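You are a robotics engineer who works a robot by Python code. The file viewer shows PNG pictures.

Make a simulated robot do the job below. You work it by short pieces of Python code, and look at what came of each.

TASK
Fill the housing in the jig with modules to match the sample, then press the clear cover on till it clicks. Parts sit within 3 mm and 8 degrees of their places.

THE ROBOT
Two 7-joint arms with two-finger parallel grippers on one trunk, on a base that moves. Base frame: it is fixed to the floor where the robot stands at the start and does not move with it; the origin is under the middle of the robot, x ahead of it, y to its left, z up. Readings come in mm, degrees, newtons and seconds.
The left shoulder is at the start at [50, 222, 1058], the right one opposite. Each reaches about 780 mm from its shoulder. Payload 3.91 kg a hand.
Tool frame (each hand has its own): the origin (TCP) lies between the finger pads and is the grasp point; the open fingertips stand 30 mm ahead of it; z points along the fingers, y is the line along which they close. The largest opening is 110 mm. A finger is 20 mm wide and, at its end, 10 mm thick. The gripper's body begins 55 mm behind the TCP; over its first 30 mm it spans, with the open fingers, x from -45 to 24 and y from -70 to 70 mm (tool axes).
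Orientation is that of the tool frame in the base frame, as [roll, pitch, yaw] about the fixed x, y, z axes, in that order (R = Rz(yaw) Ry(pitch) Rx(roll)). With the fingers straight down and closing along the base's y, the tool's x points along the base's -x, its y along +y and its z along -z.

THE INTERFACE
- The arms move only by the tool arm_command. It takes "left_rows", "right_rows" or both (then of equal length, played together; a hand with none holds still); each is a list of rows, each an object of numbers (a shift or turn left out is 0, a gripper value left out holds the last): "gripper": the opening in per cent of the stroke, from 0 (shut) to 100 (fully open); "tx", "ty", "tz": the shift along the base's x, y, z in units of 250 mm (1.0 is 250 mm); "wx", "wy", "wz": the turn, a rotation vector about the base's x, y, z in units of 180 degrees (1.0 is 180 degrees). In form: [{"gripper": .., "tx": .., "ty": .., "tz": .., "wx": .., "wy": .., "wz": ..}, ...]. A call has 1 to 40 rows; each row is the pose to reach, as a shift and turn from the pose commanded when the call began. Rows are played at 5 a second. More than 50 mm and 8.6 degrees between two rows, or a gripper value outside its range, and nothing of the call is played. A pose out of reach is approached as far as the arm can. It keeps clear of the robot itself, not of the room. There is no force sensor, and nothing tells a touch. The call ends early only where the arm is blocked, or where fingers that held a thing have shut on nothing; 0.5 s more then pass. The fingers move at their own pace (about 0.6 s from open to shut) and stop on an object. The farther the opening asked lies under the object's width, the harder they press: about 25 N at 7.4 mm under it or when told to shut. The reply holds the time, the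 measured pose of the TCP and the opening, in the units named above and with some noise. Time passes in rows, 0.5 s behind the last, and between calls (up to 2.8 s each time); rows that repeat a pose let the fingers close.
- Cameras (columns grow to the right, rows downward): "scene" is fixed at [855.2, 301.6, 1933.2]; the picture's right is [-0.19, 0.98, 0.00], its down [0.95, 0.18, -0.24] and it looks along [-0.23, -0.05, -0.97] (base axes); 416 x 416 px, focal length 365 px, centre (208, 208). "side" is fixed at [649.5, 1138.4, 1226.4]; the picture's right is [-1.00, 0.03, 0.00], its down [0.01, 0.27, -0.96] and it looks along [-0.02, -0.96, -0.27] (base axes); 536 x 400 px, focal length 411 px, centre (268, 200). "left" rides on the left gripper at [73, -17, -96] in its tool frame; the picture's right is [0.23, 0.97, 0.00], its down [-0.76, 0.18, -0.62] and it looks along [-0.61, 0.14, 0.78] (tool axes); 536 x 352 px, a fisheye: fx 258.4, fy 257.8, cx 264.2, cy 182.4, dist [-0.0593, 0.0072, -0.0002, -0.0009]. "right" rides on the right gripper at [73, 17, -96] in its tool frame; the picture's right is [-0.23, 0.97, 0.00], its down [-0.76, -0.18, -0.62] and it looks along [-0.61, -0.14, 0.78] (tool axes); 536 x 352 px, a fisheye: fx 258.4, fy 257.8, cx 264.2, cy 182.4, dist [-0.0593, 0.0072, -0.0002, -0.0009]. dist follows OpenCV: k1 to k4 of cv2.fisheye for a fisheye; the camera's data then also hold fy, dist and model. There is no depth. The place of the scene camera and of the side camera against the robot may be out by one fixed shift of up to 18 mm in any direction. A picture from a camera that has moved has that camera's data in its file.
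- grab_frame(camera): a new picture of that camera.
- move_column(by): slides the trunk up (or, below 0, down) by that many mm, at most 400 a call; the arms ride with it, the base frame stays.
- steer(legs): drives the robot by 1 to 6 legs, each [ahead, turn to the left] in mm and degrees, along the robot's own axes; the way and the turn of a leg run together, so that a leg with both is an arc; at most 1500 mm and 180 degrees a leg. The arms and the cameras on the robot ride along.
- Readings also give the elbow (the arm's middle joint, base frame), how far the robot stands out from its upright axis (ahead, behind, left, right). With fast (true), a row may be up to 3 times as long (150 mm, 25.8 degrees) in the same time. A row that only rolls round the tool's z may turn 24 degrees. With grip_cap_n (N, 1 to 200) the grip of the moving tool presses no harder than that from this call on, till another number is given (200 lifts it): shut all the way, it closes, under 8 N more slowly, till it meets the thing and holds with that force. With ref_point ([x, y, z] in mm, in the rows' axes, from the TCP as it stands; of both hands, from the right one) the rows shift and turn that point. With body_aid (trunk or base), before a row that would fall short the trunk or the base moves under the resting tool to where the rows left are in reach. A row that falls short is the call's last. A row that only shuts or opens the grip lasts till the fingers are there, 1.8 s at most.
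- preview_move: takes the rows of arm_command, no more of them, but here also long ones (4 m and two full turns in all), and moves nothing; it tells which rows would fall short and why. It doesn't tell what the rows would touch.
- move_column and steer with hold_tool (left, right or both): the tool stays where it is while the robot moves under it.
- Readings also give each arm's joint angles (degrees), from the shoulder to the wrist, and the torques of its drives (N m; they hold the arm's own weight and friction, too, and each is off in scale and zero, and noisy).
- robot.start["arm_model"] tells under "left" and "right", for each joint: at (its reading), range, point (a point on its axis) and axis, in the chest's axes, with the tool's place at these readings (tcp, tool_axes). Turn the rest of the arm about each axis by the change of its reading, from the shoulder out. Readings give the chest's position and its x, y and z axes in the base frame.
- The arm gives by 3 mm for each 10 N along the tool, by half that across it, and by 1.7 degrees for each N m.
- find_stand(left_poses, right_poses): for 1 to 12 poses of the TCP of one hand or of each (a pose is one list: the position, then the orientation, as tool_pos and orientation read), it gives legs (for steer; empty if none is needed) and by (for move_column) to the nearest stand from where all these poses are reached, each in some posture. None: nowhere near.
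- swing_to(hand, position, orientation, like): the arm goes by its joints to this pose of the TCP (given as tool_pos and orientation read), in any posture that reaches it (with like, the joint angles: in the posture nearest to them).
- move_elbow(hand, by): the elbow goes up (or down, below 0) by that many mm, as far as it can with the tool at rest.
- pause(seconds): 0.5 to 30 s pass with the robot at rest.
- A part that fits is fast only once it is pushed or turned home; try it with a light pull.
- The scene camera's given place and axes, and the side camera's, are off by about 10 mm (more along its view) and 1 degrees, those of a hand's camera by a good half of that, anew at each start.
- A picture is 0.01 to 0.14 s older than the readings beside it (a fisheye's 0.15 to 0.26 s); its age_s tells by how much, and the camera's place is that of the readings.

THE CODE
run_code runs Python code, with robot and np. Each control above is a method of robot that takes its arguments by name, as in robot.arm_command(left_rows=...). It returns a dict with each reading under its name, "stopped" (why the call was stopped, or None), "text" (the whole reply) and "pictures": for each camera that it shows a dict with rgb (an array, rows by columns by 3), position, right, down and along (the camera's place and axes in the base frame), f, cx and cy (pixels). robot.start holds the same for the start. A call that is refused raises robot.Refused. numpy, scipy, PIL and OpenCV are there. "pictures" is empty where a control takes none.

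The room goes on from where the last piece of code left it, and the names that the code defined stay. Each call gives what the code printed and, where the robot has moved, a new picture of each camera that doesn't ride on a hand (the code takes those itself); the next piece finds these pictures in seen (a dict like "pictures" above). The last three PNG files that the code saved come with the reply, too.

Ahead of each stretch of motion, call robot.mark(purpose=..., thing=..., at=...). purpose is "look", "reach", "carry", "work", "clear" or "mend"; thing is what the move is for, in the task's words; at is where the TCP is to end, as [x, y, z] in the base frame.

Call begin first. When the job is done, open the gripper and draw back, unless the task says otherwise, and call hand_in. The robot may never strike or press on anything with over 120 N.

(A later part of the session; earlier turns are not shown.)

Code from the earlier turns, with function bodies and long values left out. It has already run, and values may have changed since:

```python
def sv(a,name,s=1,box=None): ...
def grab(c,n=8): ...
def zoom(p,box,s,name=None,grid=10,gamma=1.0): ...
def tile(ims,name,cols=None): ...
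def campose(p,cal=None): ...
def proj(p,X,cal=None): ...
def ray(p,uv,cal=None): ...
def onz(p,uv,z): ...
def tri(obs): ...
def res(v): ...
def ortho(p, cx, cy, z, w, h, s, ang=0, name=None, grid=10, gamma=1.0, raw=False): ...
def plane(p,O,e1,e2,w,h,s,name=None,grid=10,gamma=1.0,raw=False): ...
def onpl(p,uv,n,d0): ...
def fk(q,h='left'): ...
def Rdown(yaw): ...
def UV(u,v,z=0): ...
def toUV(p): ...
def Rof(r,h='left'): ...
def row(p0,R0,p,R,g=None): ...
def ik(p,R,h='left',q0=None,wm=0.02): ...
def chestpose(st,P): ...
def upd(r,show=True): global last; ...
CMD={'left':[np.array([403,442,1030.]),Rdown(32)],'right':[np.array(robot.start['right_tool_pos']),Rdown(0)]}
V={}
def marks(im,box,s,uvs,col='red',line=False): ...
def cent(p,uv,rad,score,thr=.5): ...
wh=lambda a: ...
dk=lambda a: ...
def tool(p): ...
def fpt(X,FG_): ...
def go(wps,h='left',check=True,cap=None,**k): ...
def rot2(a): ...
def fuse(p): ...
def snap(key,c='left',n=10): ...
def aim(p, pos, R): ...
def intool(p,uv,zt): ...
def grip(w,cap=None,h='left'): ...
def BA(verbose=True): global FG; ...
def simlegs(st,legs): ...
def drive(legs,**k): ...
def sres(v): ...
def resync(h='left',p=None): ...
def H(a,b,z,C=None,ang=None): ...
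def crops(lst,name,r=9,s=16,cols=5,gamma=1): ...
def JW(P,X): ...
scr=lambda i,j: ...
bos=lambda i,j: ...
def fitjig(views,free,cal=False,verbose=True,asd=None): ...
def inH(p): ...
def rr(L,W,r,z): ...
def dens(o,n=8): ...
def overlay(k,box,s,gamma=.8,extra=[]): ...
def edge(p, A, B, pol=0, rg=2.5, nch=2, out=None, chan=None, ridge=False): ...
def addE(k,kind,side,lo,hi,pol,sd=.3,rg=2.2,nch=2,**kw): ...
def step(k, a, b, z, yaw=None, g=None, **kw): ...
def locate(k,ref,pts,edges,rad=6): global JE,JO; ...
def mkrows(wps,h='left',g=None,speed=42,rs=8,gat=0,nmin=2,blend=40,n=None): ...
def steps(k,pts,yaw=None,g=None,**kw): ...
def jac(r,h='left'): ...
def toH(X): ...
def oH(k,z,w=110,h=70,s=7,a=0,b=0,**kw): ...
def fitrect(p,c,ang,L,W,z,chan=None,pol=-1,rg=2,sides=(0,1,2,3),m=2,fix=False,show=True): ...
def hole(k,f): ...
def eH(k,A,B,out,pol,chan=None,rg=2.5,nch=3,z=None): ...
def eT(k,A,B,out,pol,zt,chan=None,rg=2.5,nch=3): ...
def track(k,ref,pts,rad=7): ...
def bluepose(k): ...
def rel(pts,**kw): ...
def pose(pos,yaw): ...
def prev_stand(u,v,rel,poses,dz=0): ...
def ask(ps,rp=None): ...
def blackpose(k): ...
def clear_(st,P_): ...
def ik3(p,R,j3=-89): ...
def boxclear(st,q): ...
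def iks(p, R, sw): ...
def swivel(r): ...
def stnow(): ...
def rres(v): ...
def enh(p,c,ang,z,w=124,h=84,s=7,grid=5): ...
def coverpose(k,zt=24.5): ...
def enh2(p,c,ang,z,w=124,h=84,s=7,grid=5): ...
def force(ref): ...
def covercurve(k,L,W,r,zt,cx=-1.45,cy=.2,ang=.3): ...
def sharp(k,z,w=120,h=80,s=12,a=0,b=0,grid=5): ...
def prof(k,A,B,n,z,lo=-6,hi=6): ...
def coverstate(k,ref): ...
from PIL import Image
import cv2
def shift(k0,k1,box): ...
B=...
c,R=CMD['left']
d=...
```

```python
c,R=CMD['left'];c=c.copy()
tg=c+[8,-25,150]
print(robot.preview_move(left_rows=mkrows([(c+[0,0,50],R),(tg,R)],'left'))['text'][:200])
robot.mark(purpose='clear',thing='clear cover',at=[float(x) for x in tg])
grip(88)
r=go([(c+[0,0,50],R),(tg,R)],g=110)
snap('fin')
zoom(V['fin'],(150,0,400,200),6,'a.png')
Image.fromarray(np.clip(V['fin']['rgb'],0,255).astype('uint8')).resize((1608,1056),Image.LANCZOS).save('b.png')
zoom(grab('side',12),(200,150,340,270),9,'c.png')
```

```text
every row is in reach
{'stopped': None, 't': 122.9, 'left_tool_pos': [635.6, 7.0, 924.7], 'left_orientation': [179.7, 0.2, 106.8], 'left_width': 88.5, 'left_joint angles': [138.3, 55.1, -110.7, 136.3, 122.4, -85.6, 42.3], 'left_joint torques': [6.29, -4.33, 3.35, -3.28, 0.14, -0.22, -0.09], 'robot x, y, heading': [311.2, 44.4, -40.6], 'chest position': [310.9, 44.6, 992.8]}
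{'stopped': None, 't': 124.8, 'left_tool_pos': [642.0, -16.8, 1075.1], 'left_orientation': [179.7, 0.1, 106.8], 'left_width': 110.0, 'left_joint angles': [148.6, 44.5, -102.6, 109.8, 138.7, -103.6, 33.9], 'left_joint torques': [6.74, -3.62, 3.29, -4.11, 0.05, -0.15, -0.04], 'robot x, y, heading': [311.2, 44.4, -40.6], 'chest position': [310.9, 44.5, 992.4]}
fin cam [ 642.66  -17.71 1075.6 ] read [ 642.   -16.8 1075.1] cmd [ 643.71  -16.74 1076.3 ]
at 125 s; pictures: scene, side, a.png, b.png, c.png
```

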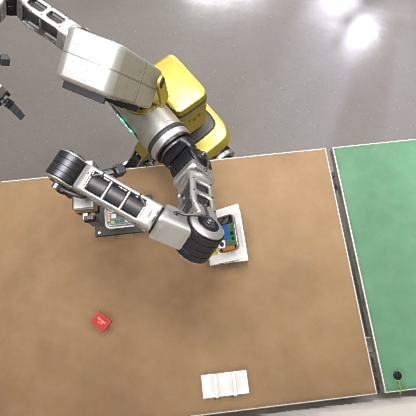

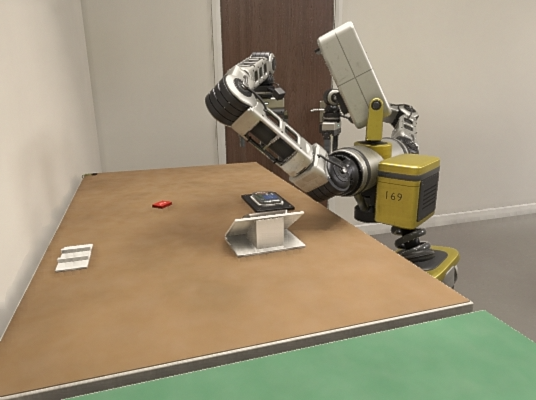

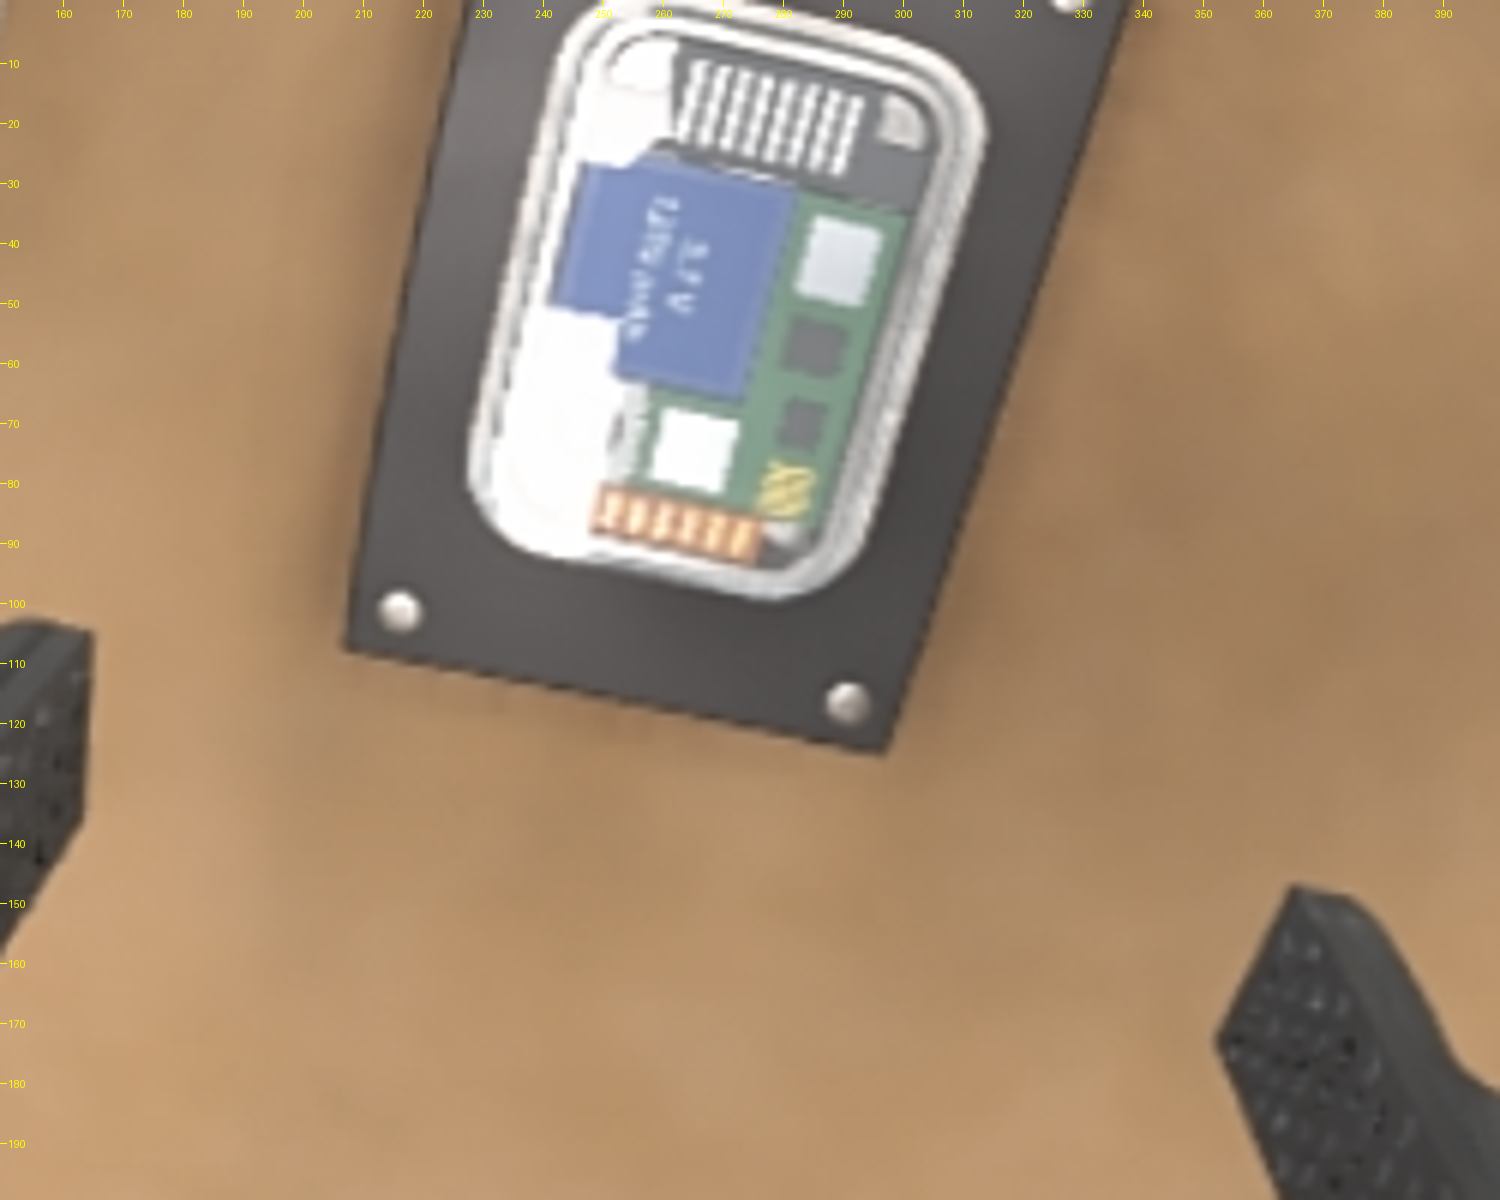

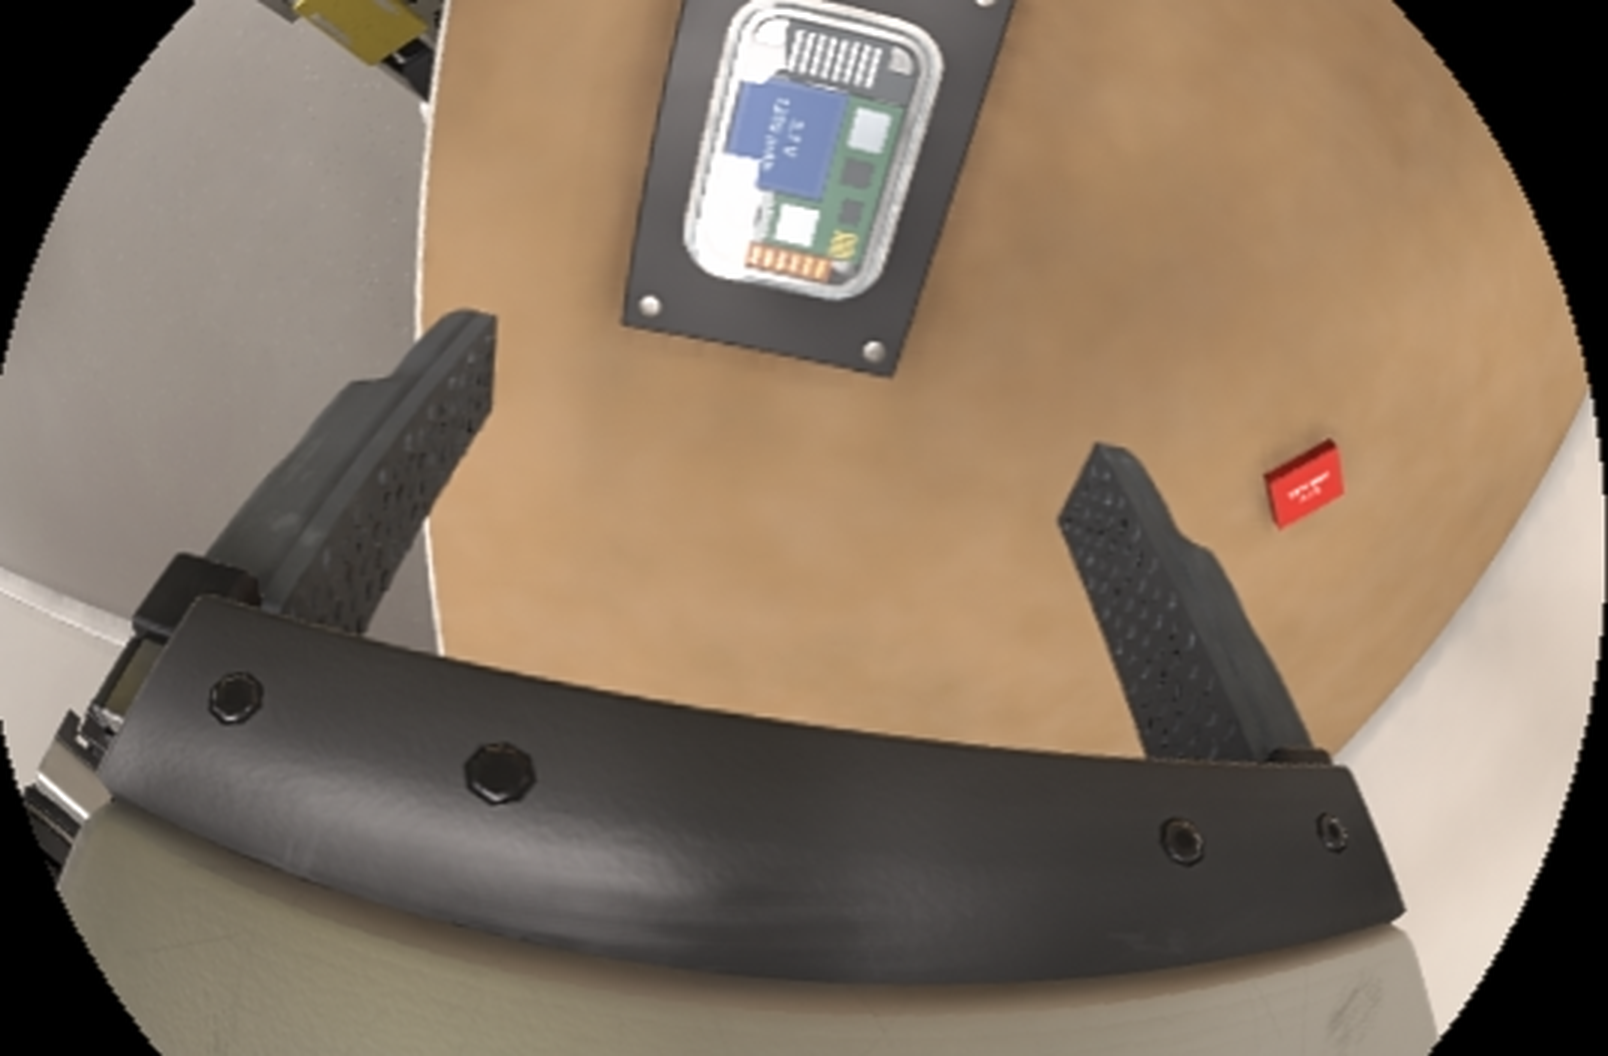

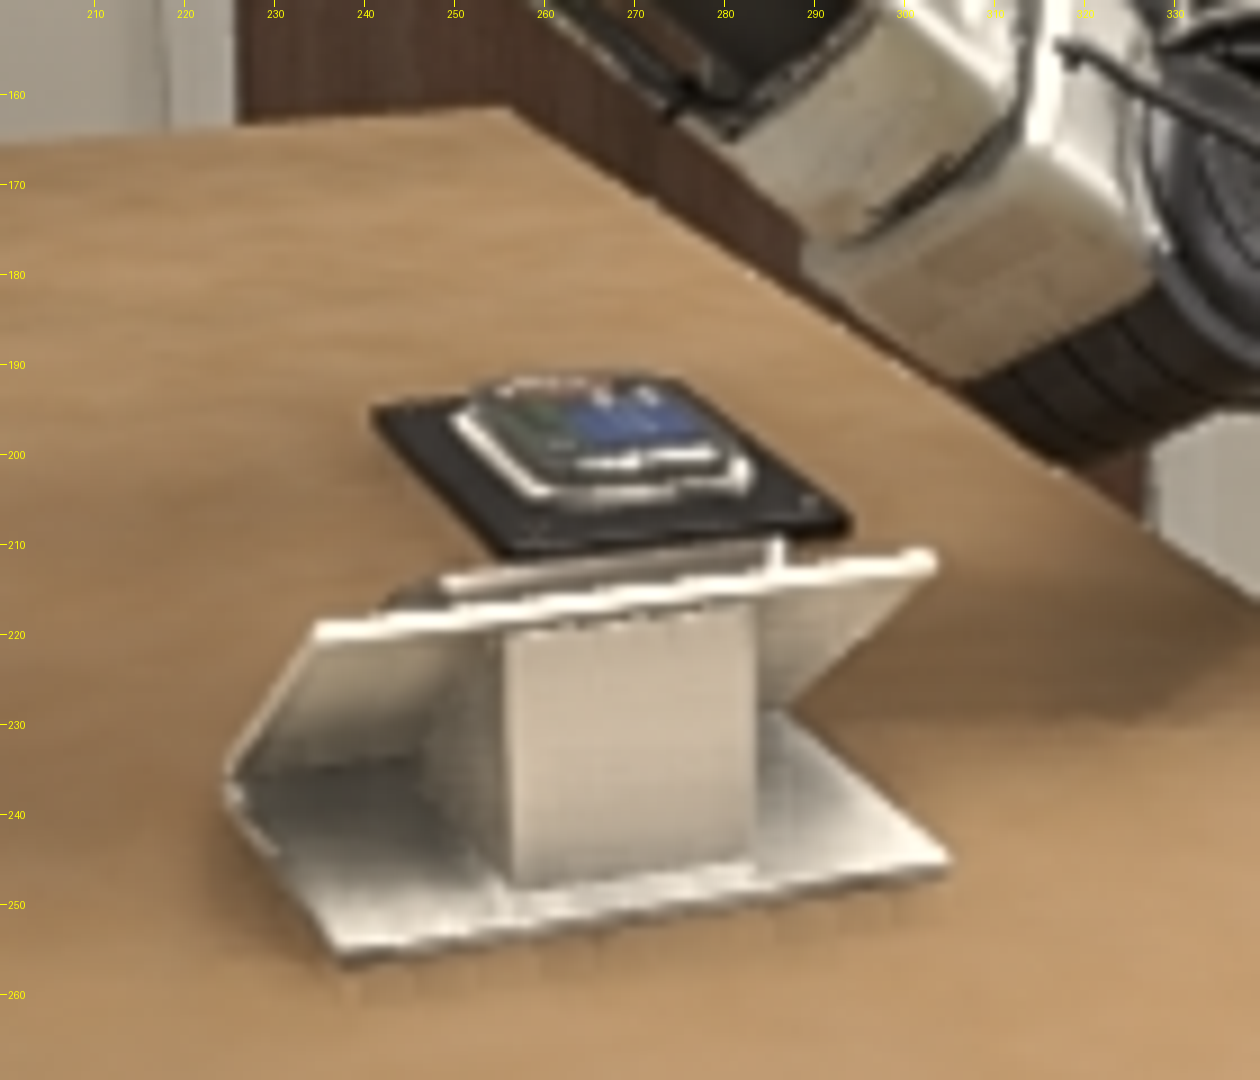

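```python
s0=robot.start['pictures']['scene'];s1=grab('scene',12)
zoom(s0,(60,170,300,410),5,'a.png');zoom(s1,(60,170,300,410),5,'b.png')
zoom(s0,(195,195,260,275),14,'c.png')
```

```text
at 125 s; pictures: a.png, b.png, c.png
```

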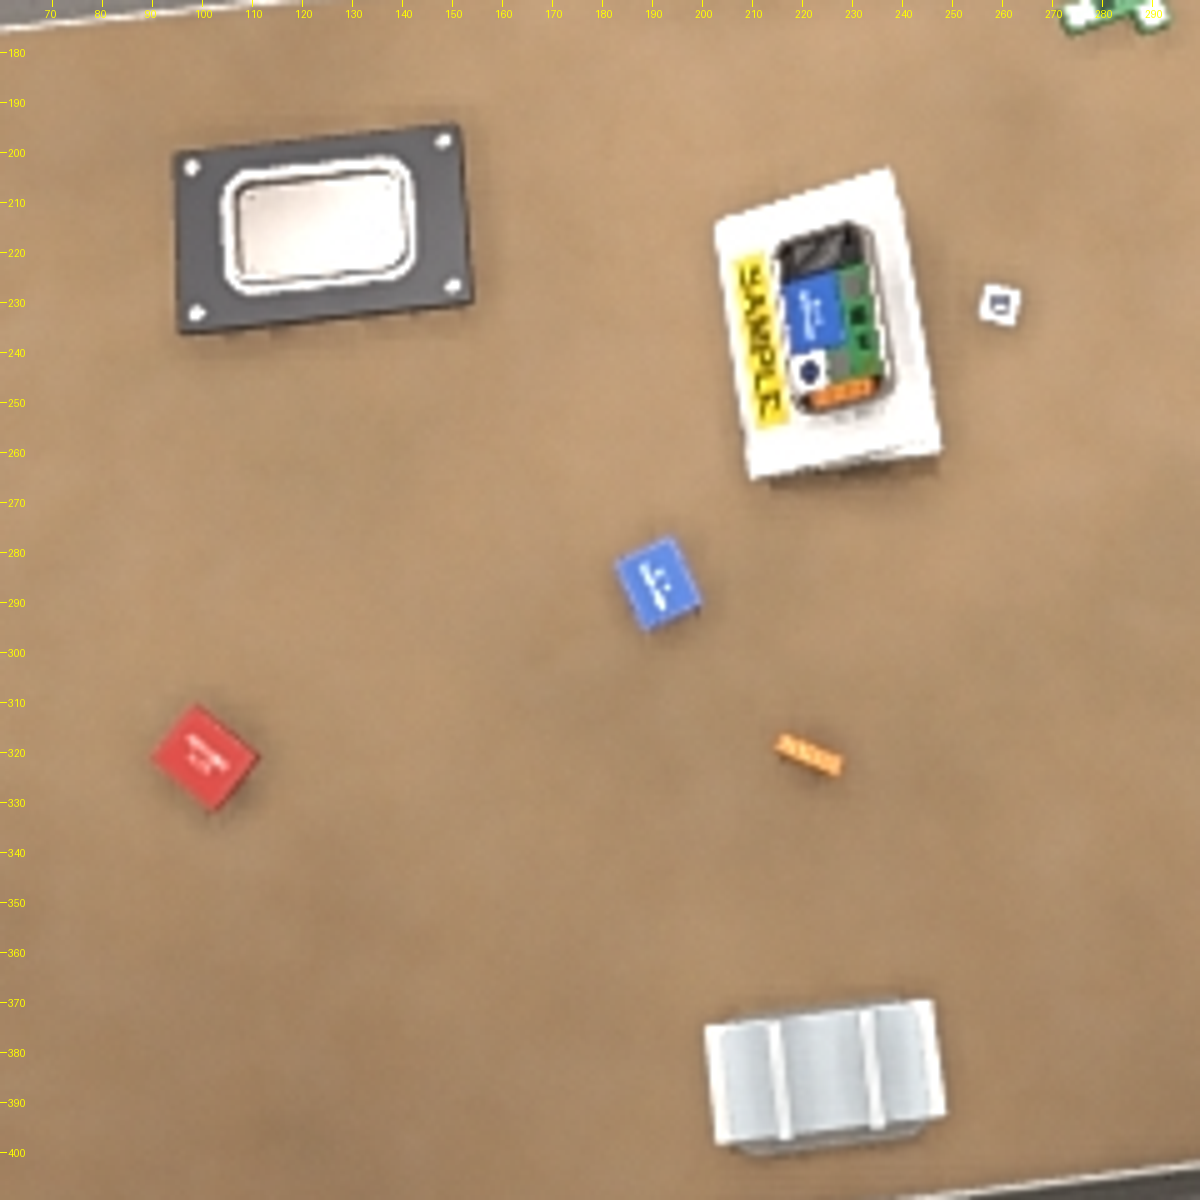

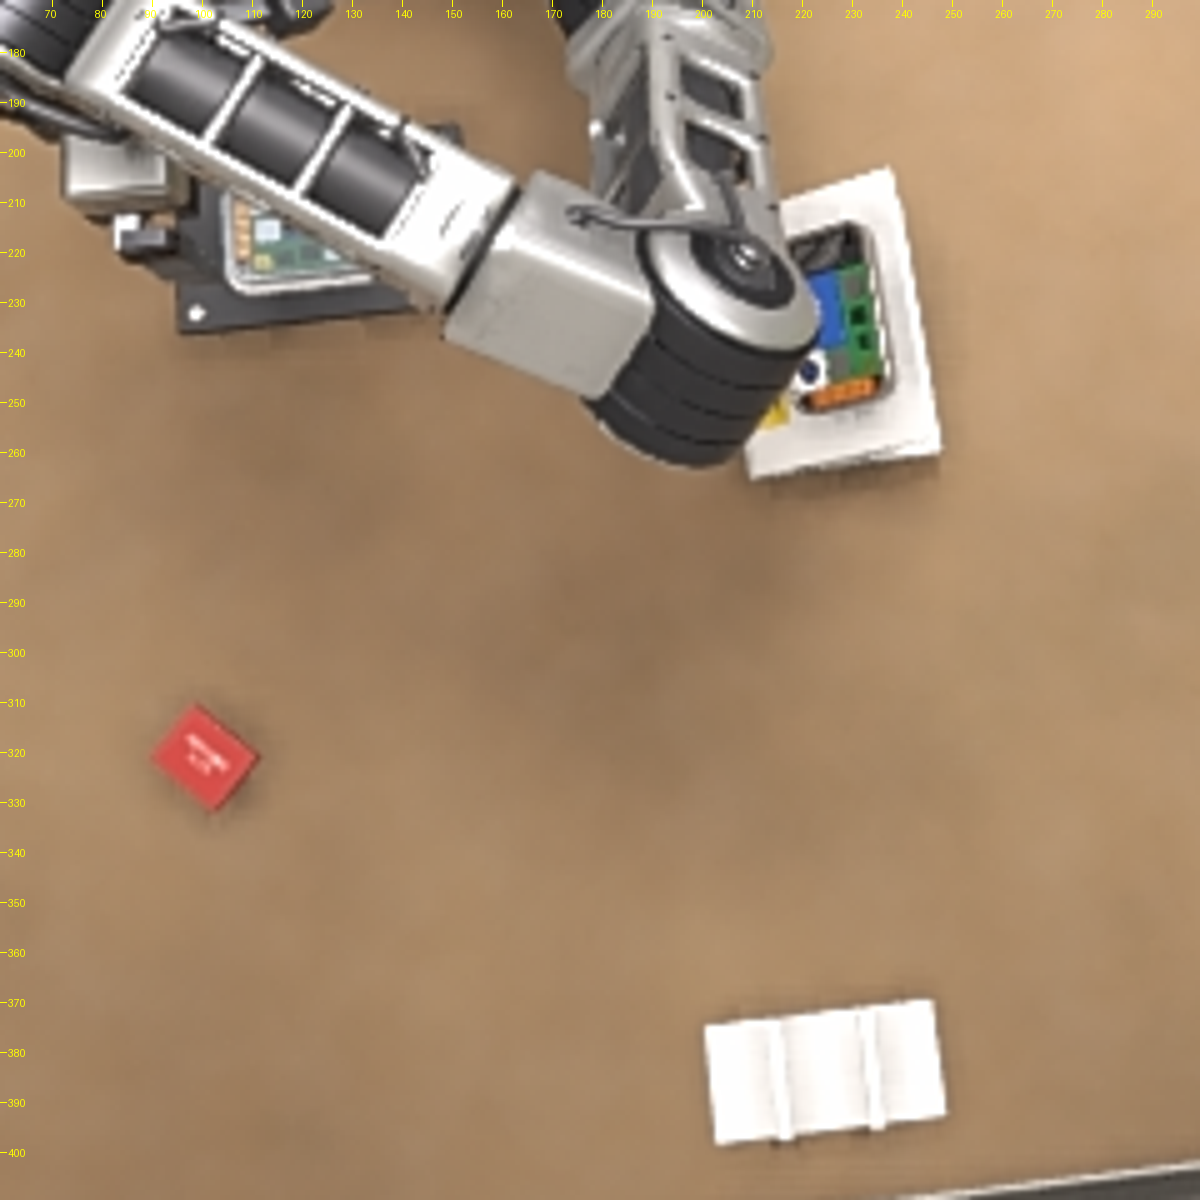

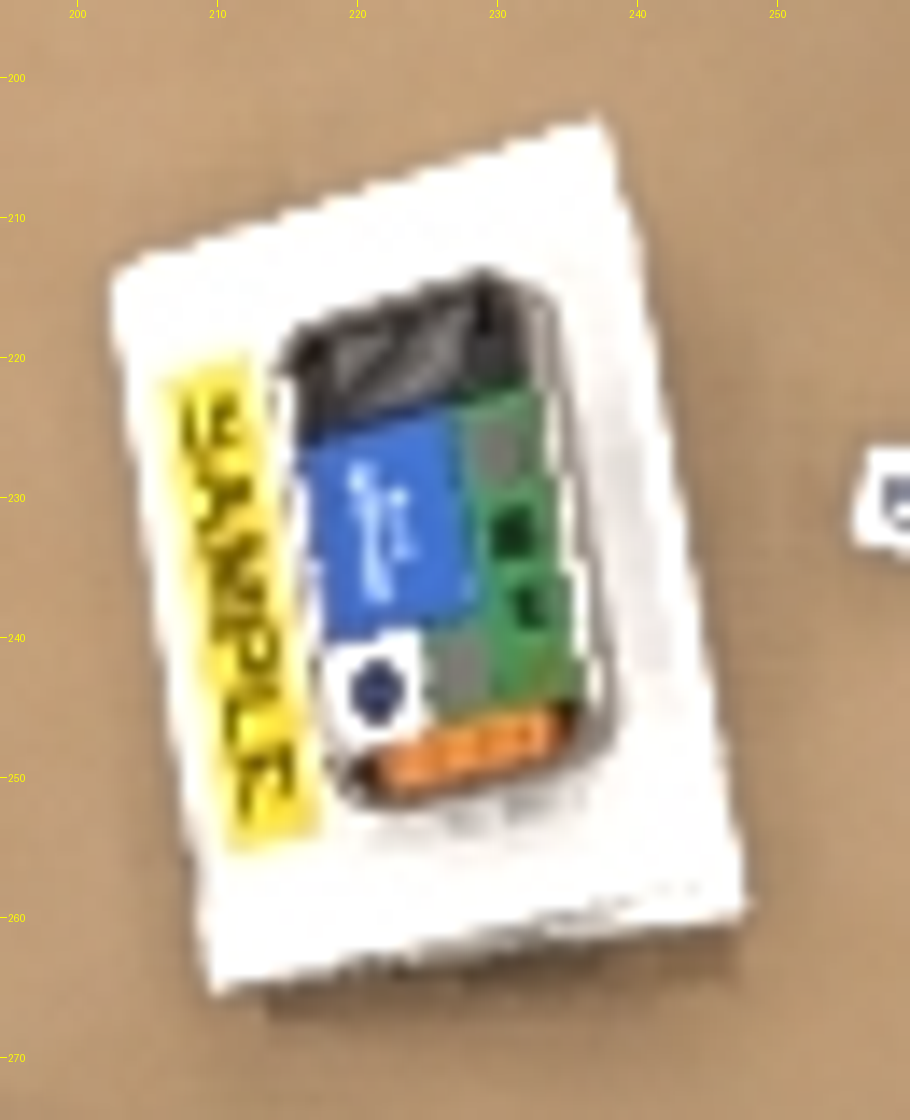

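Request:
hand_in()

```text
Handed in.
```

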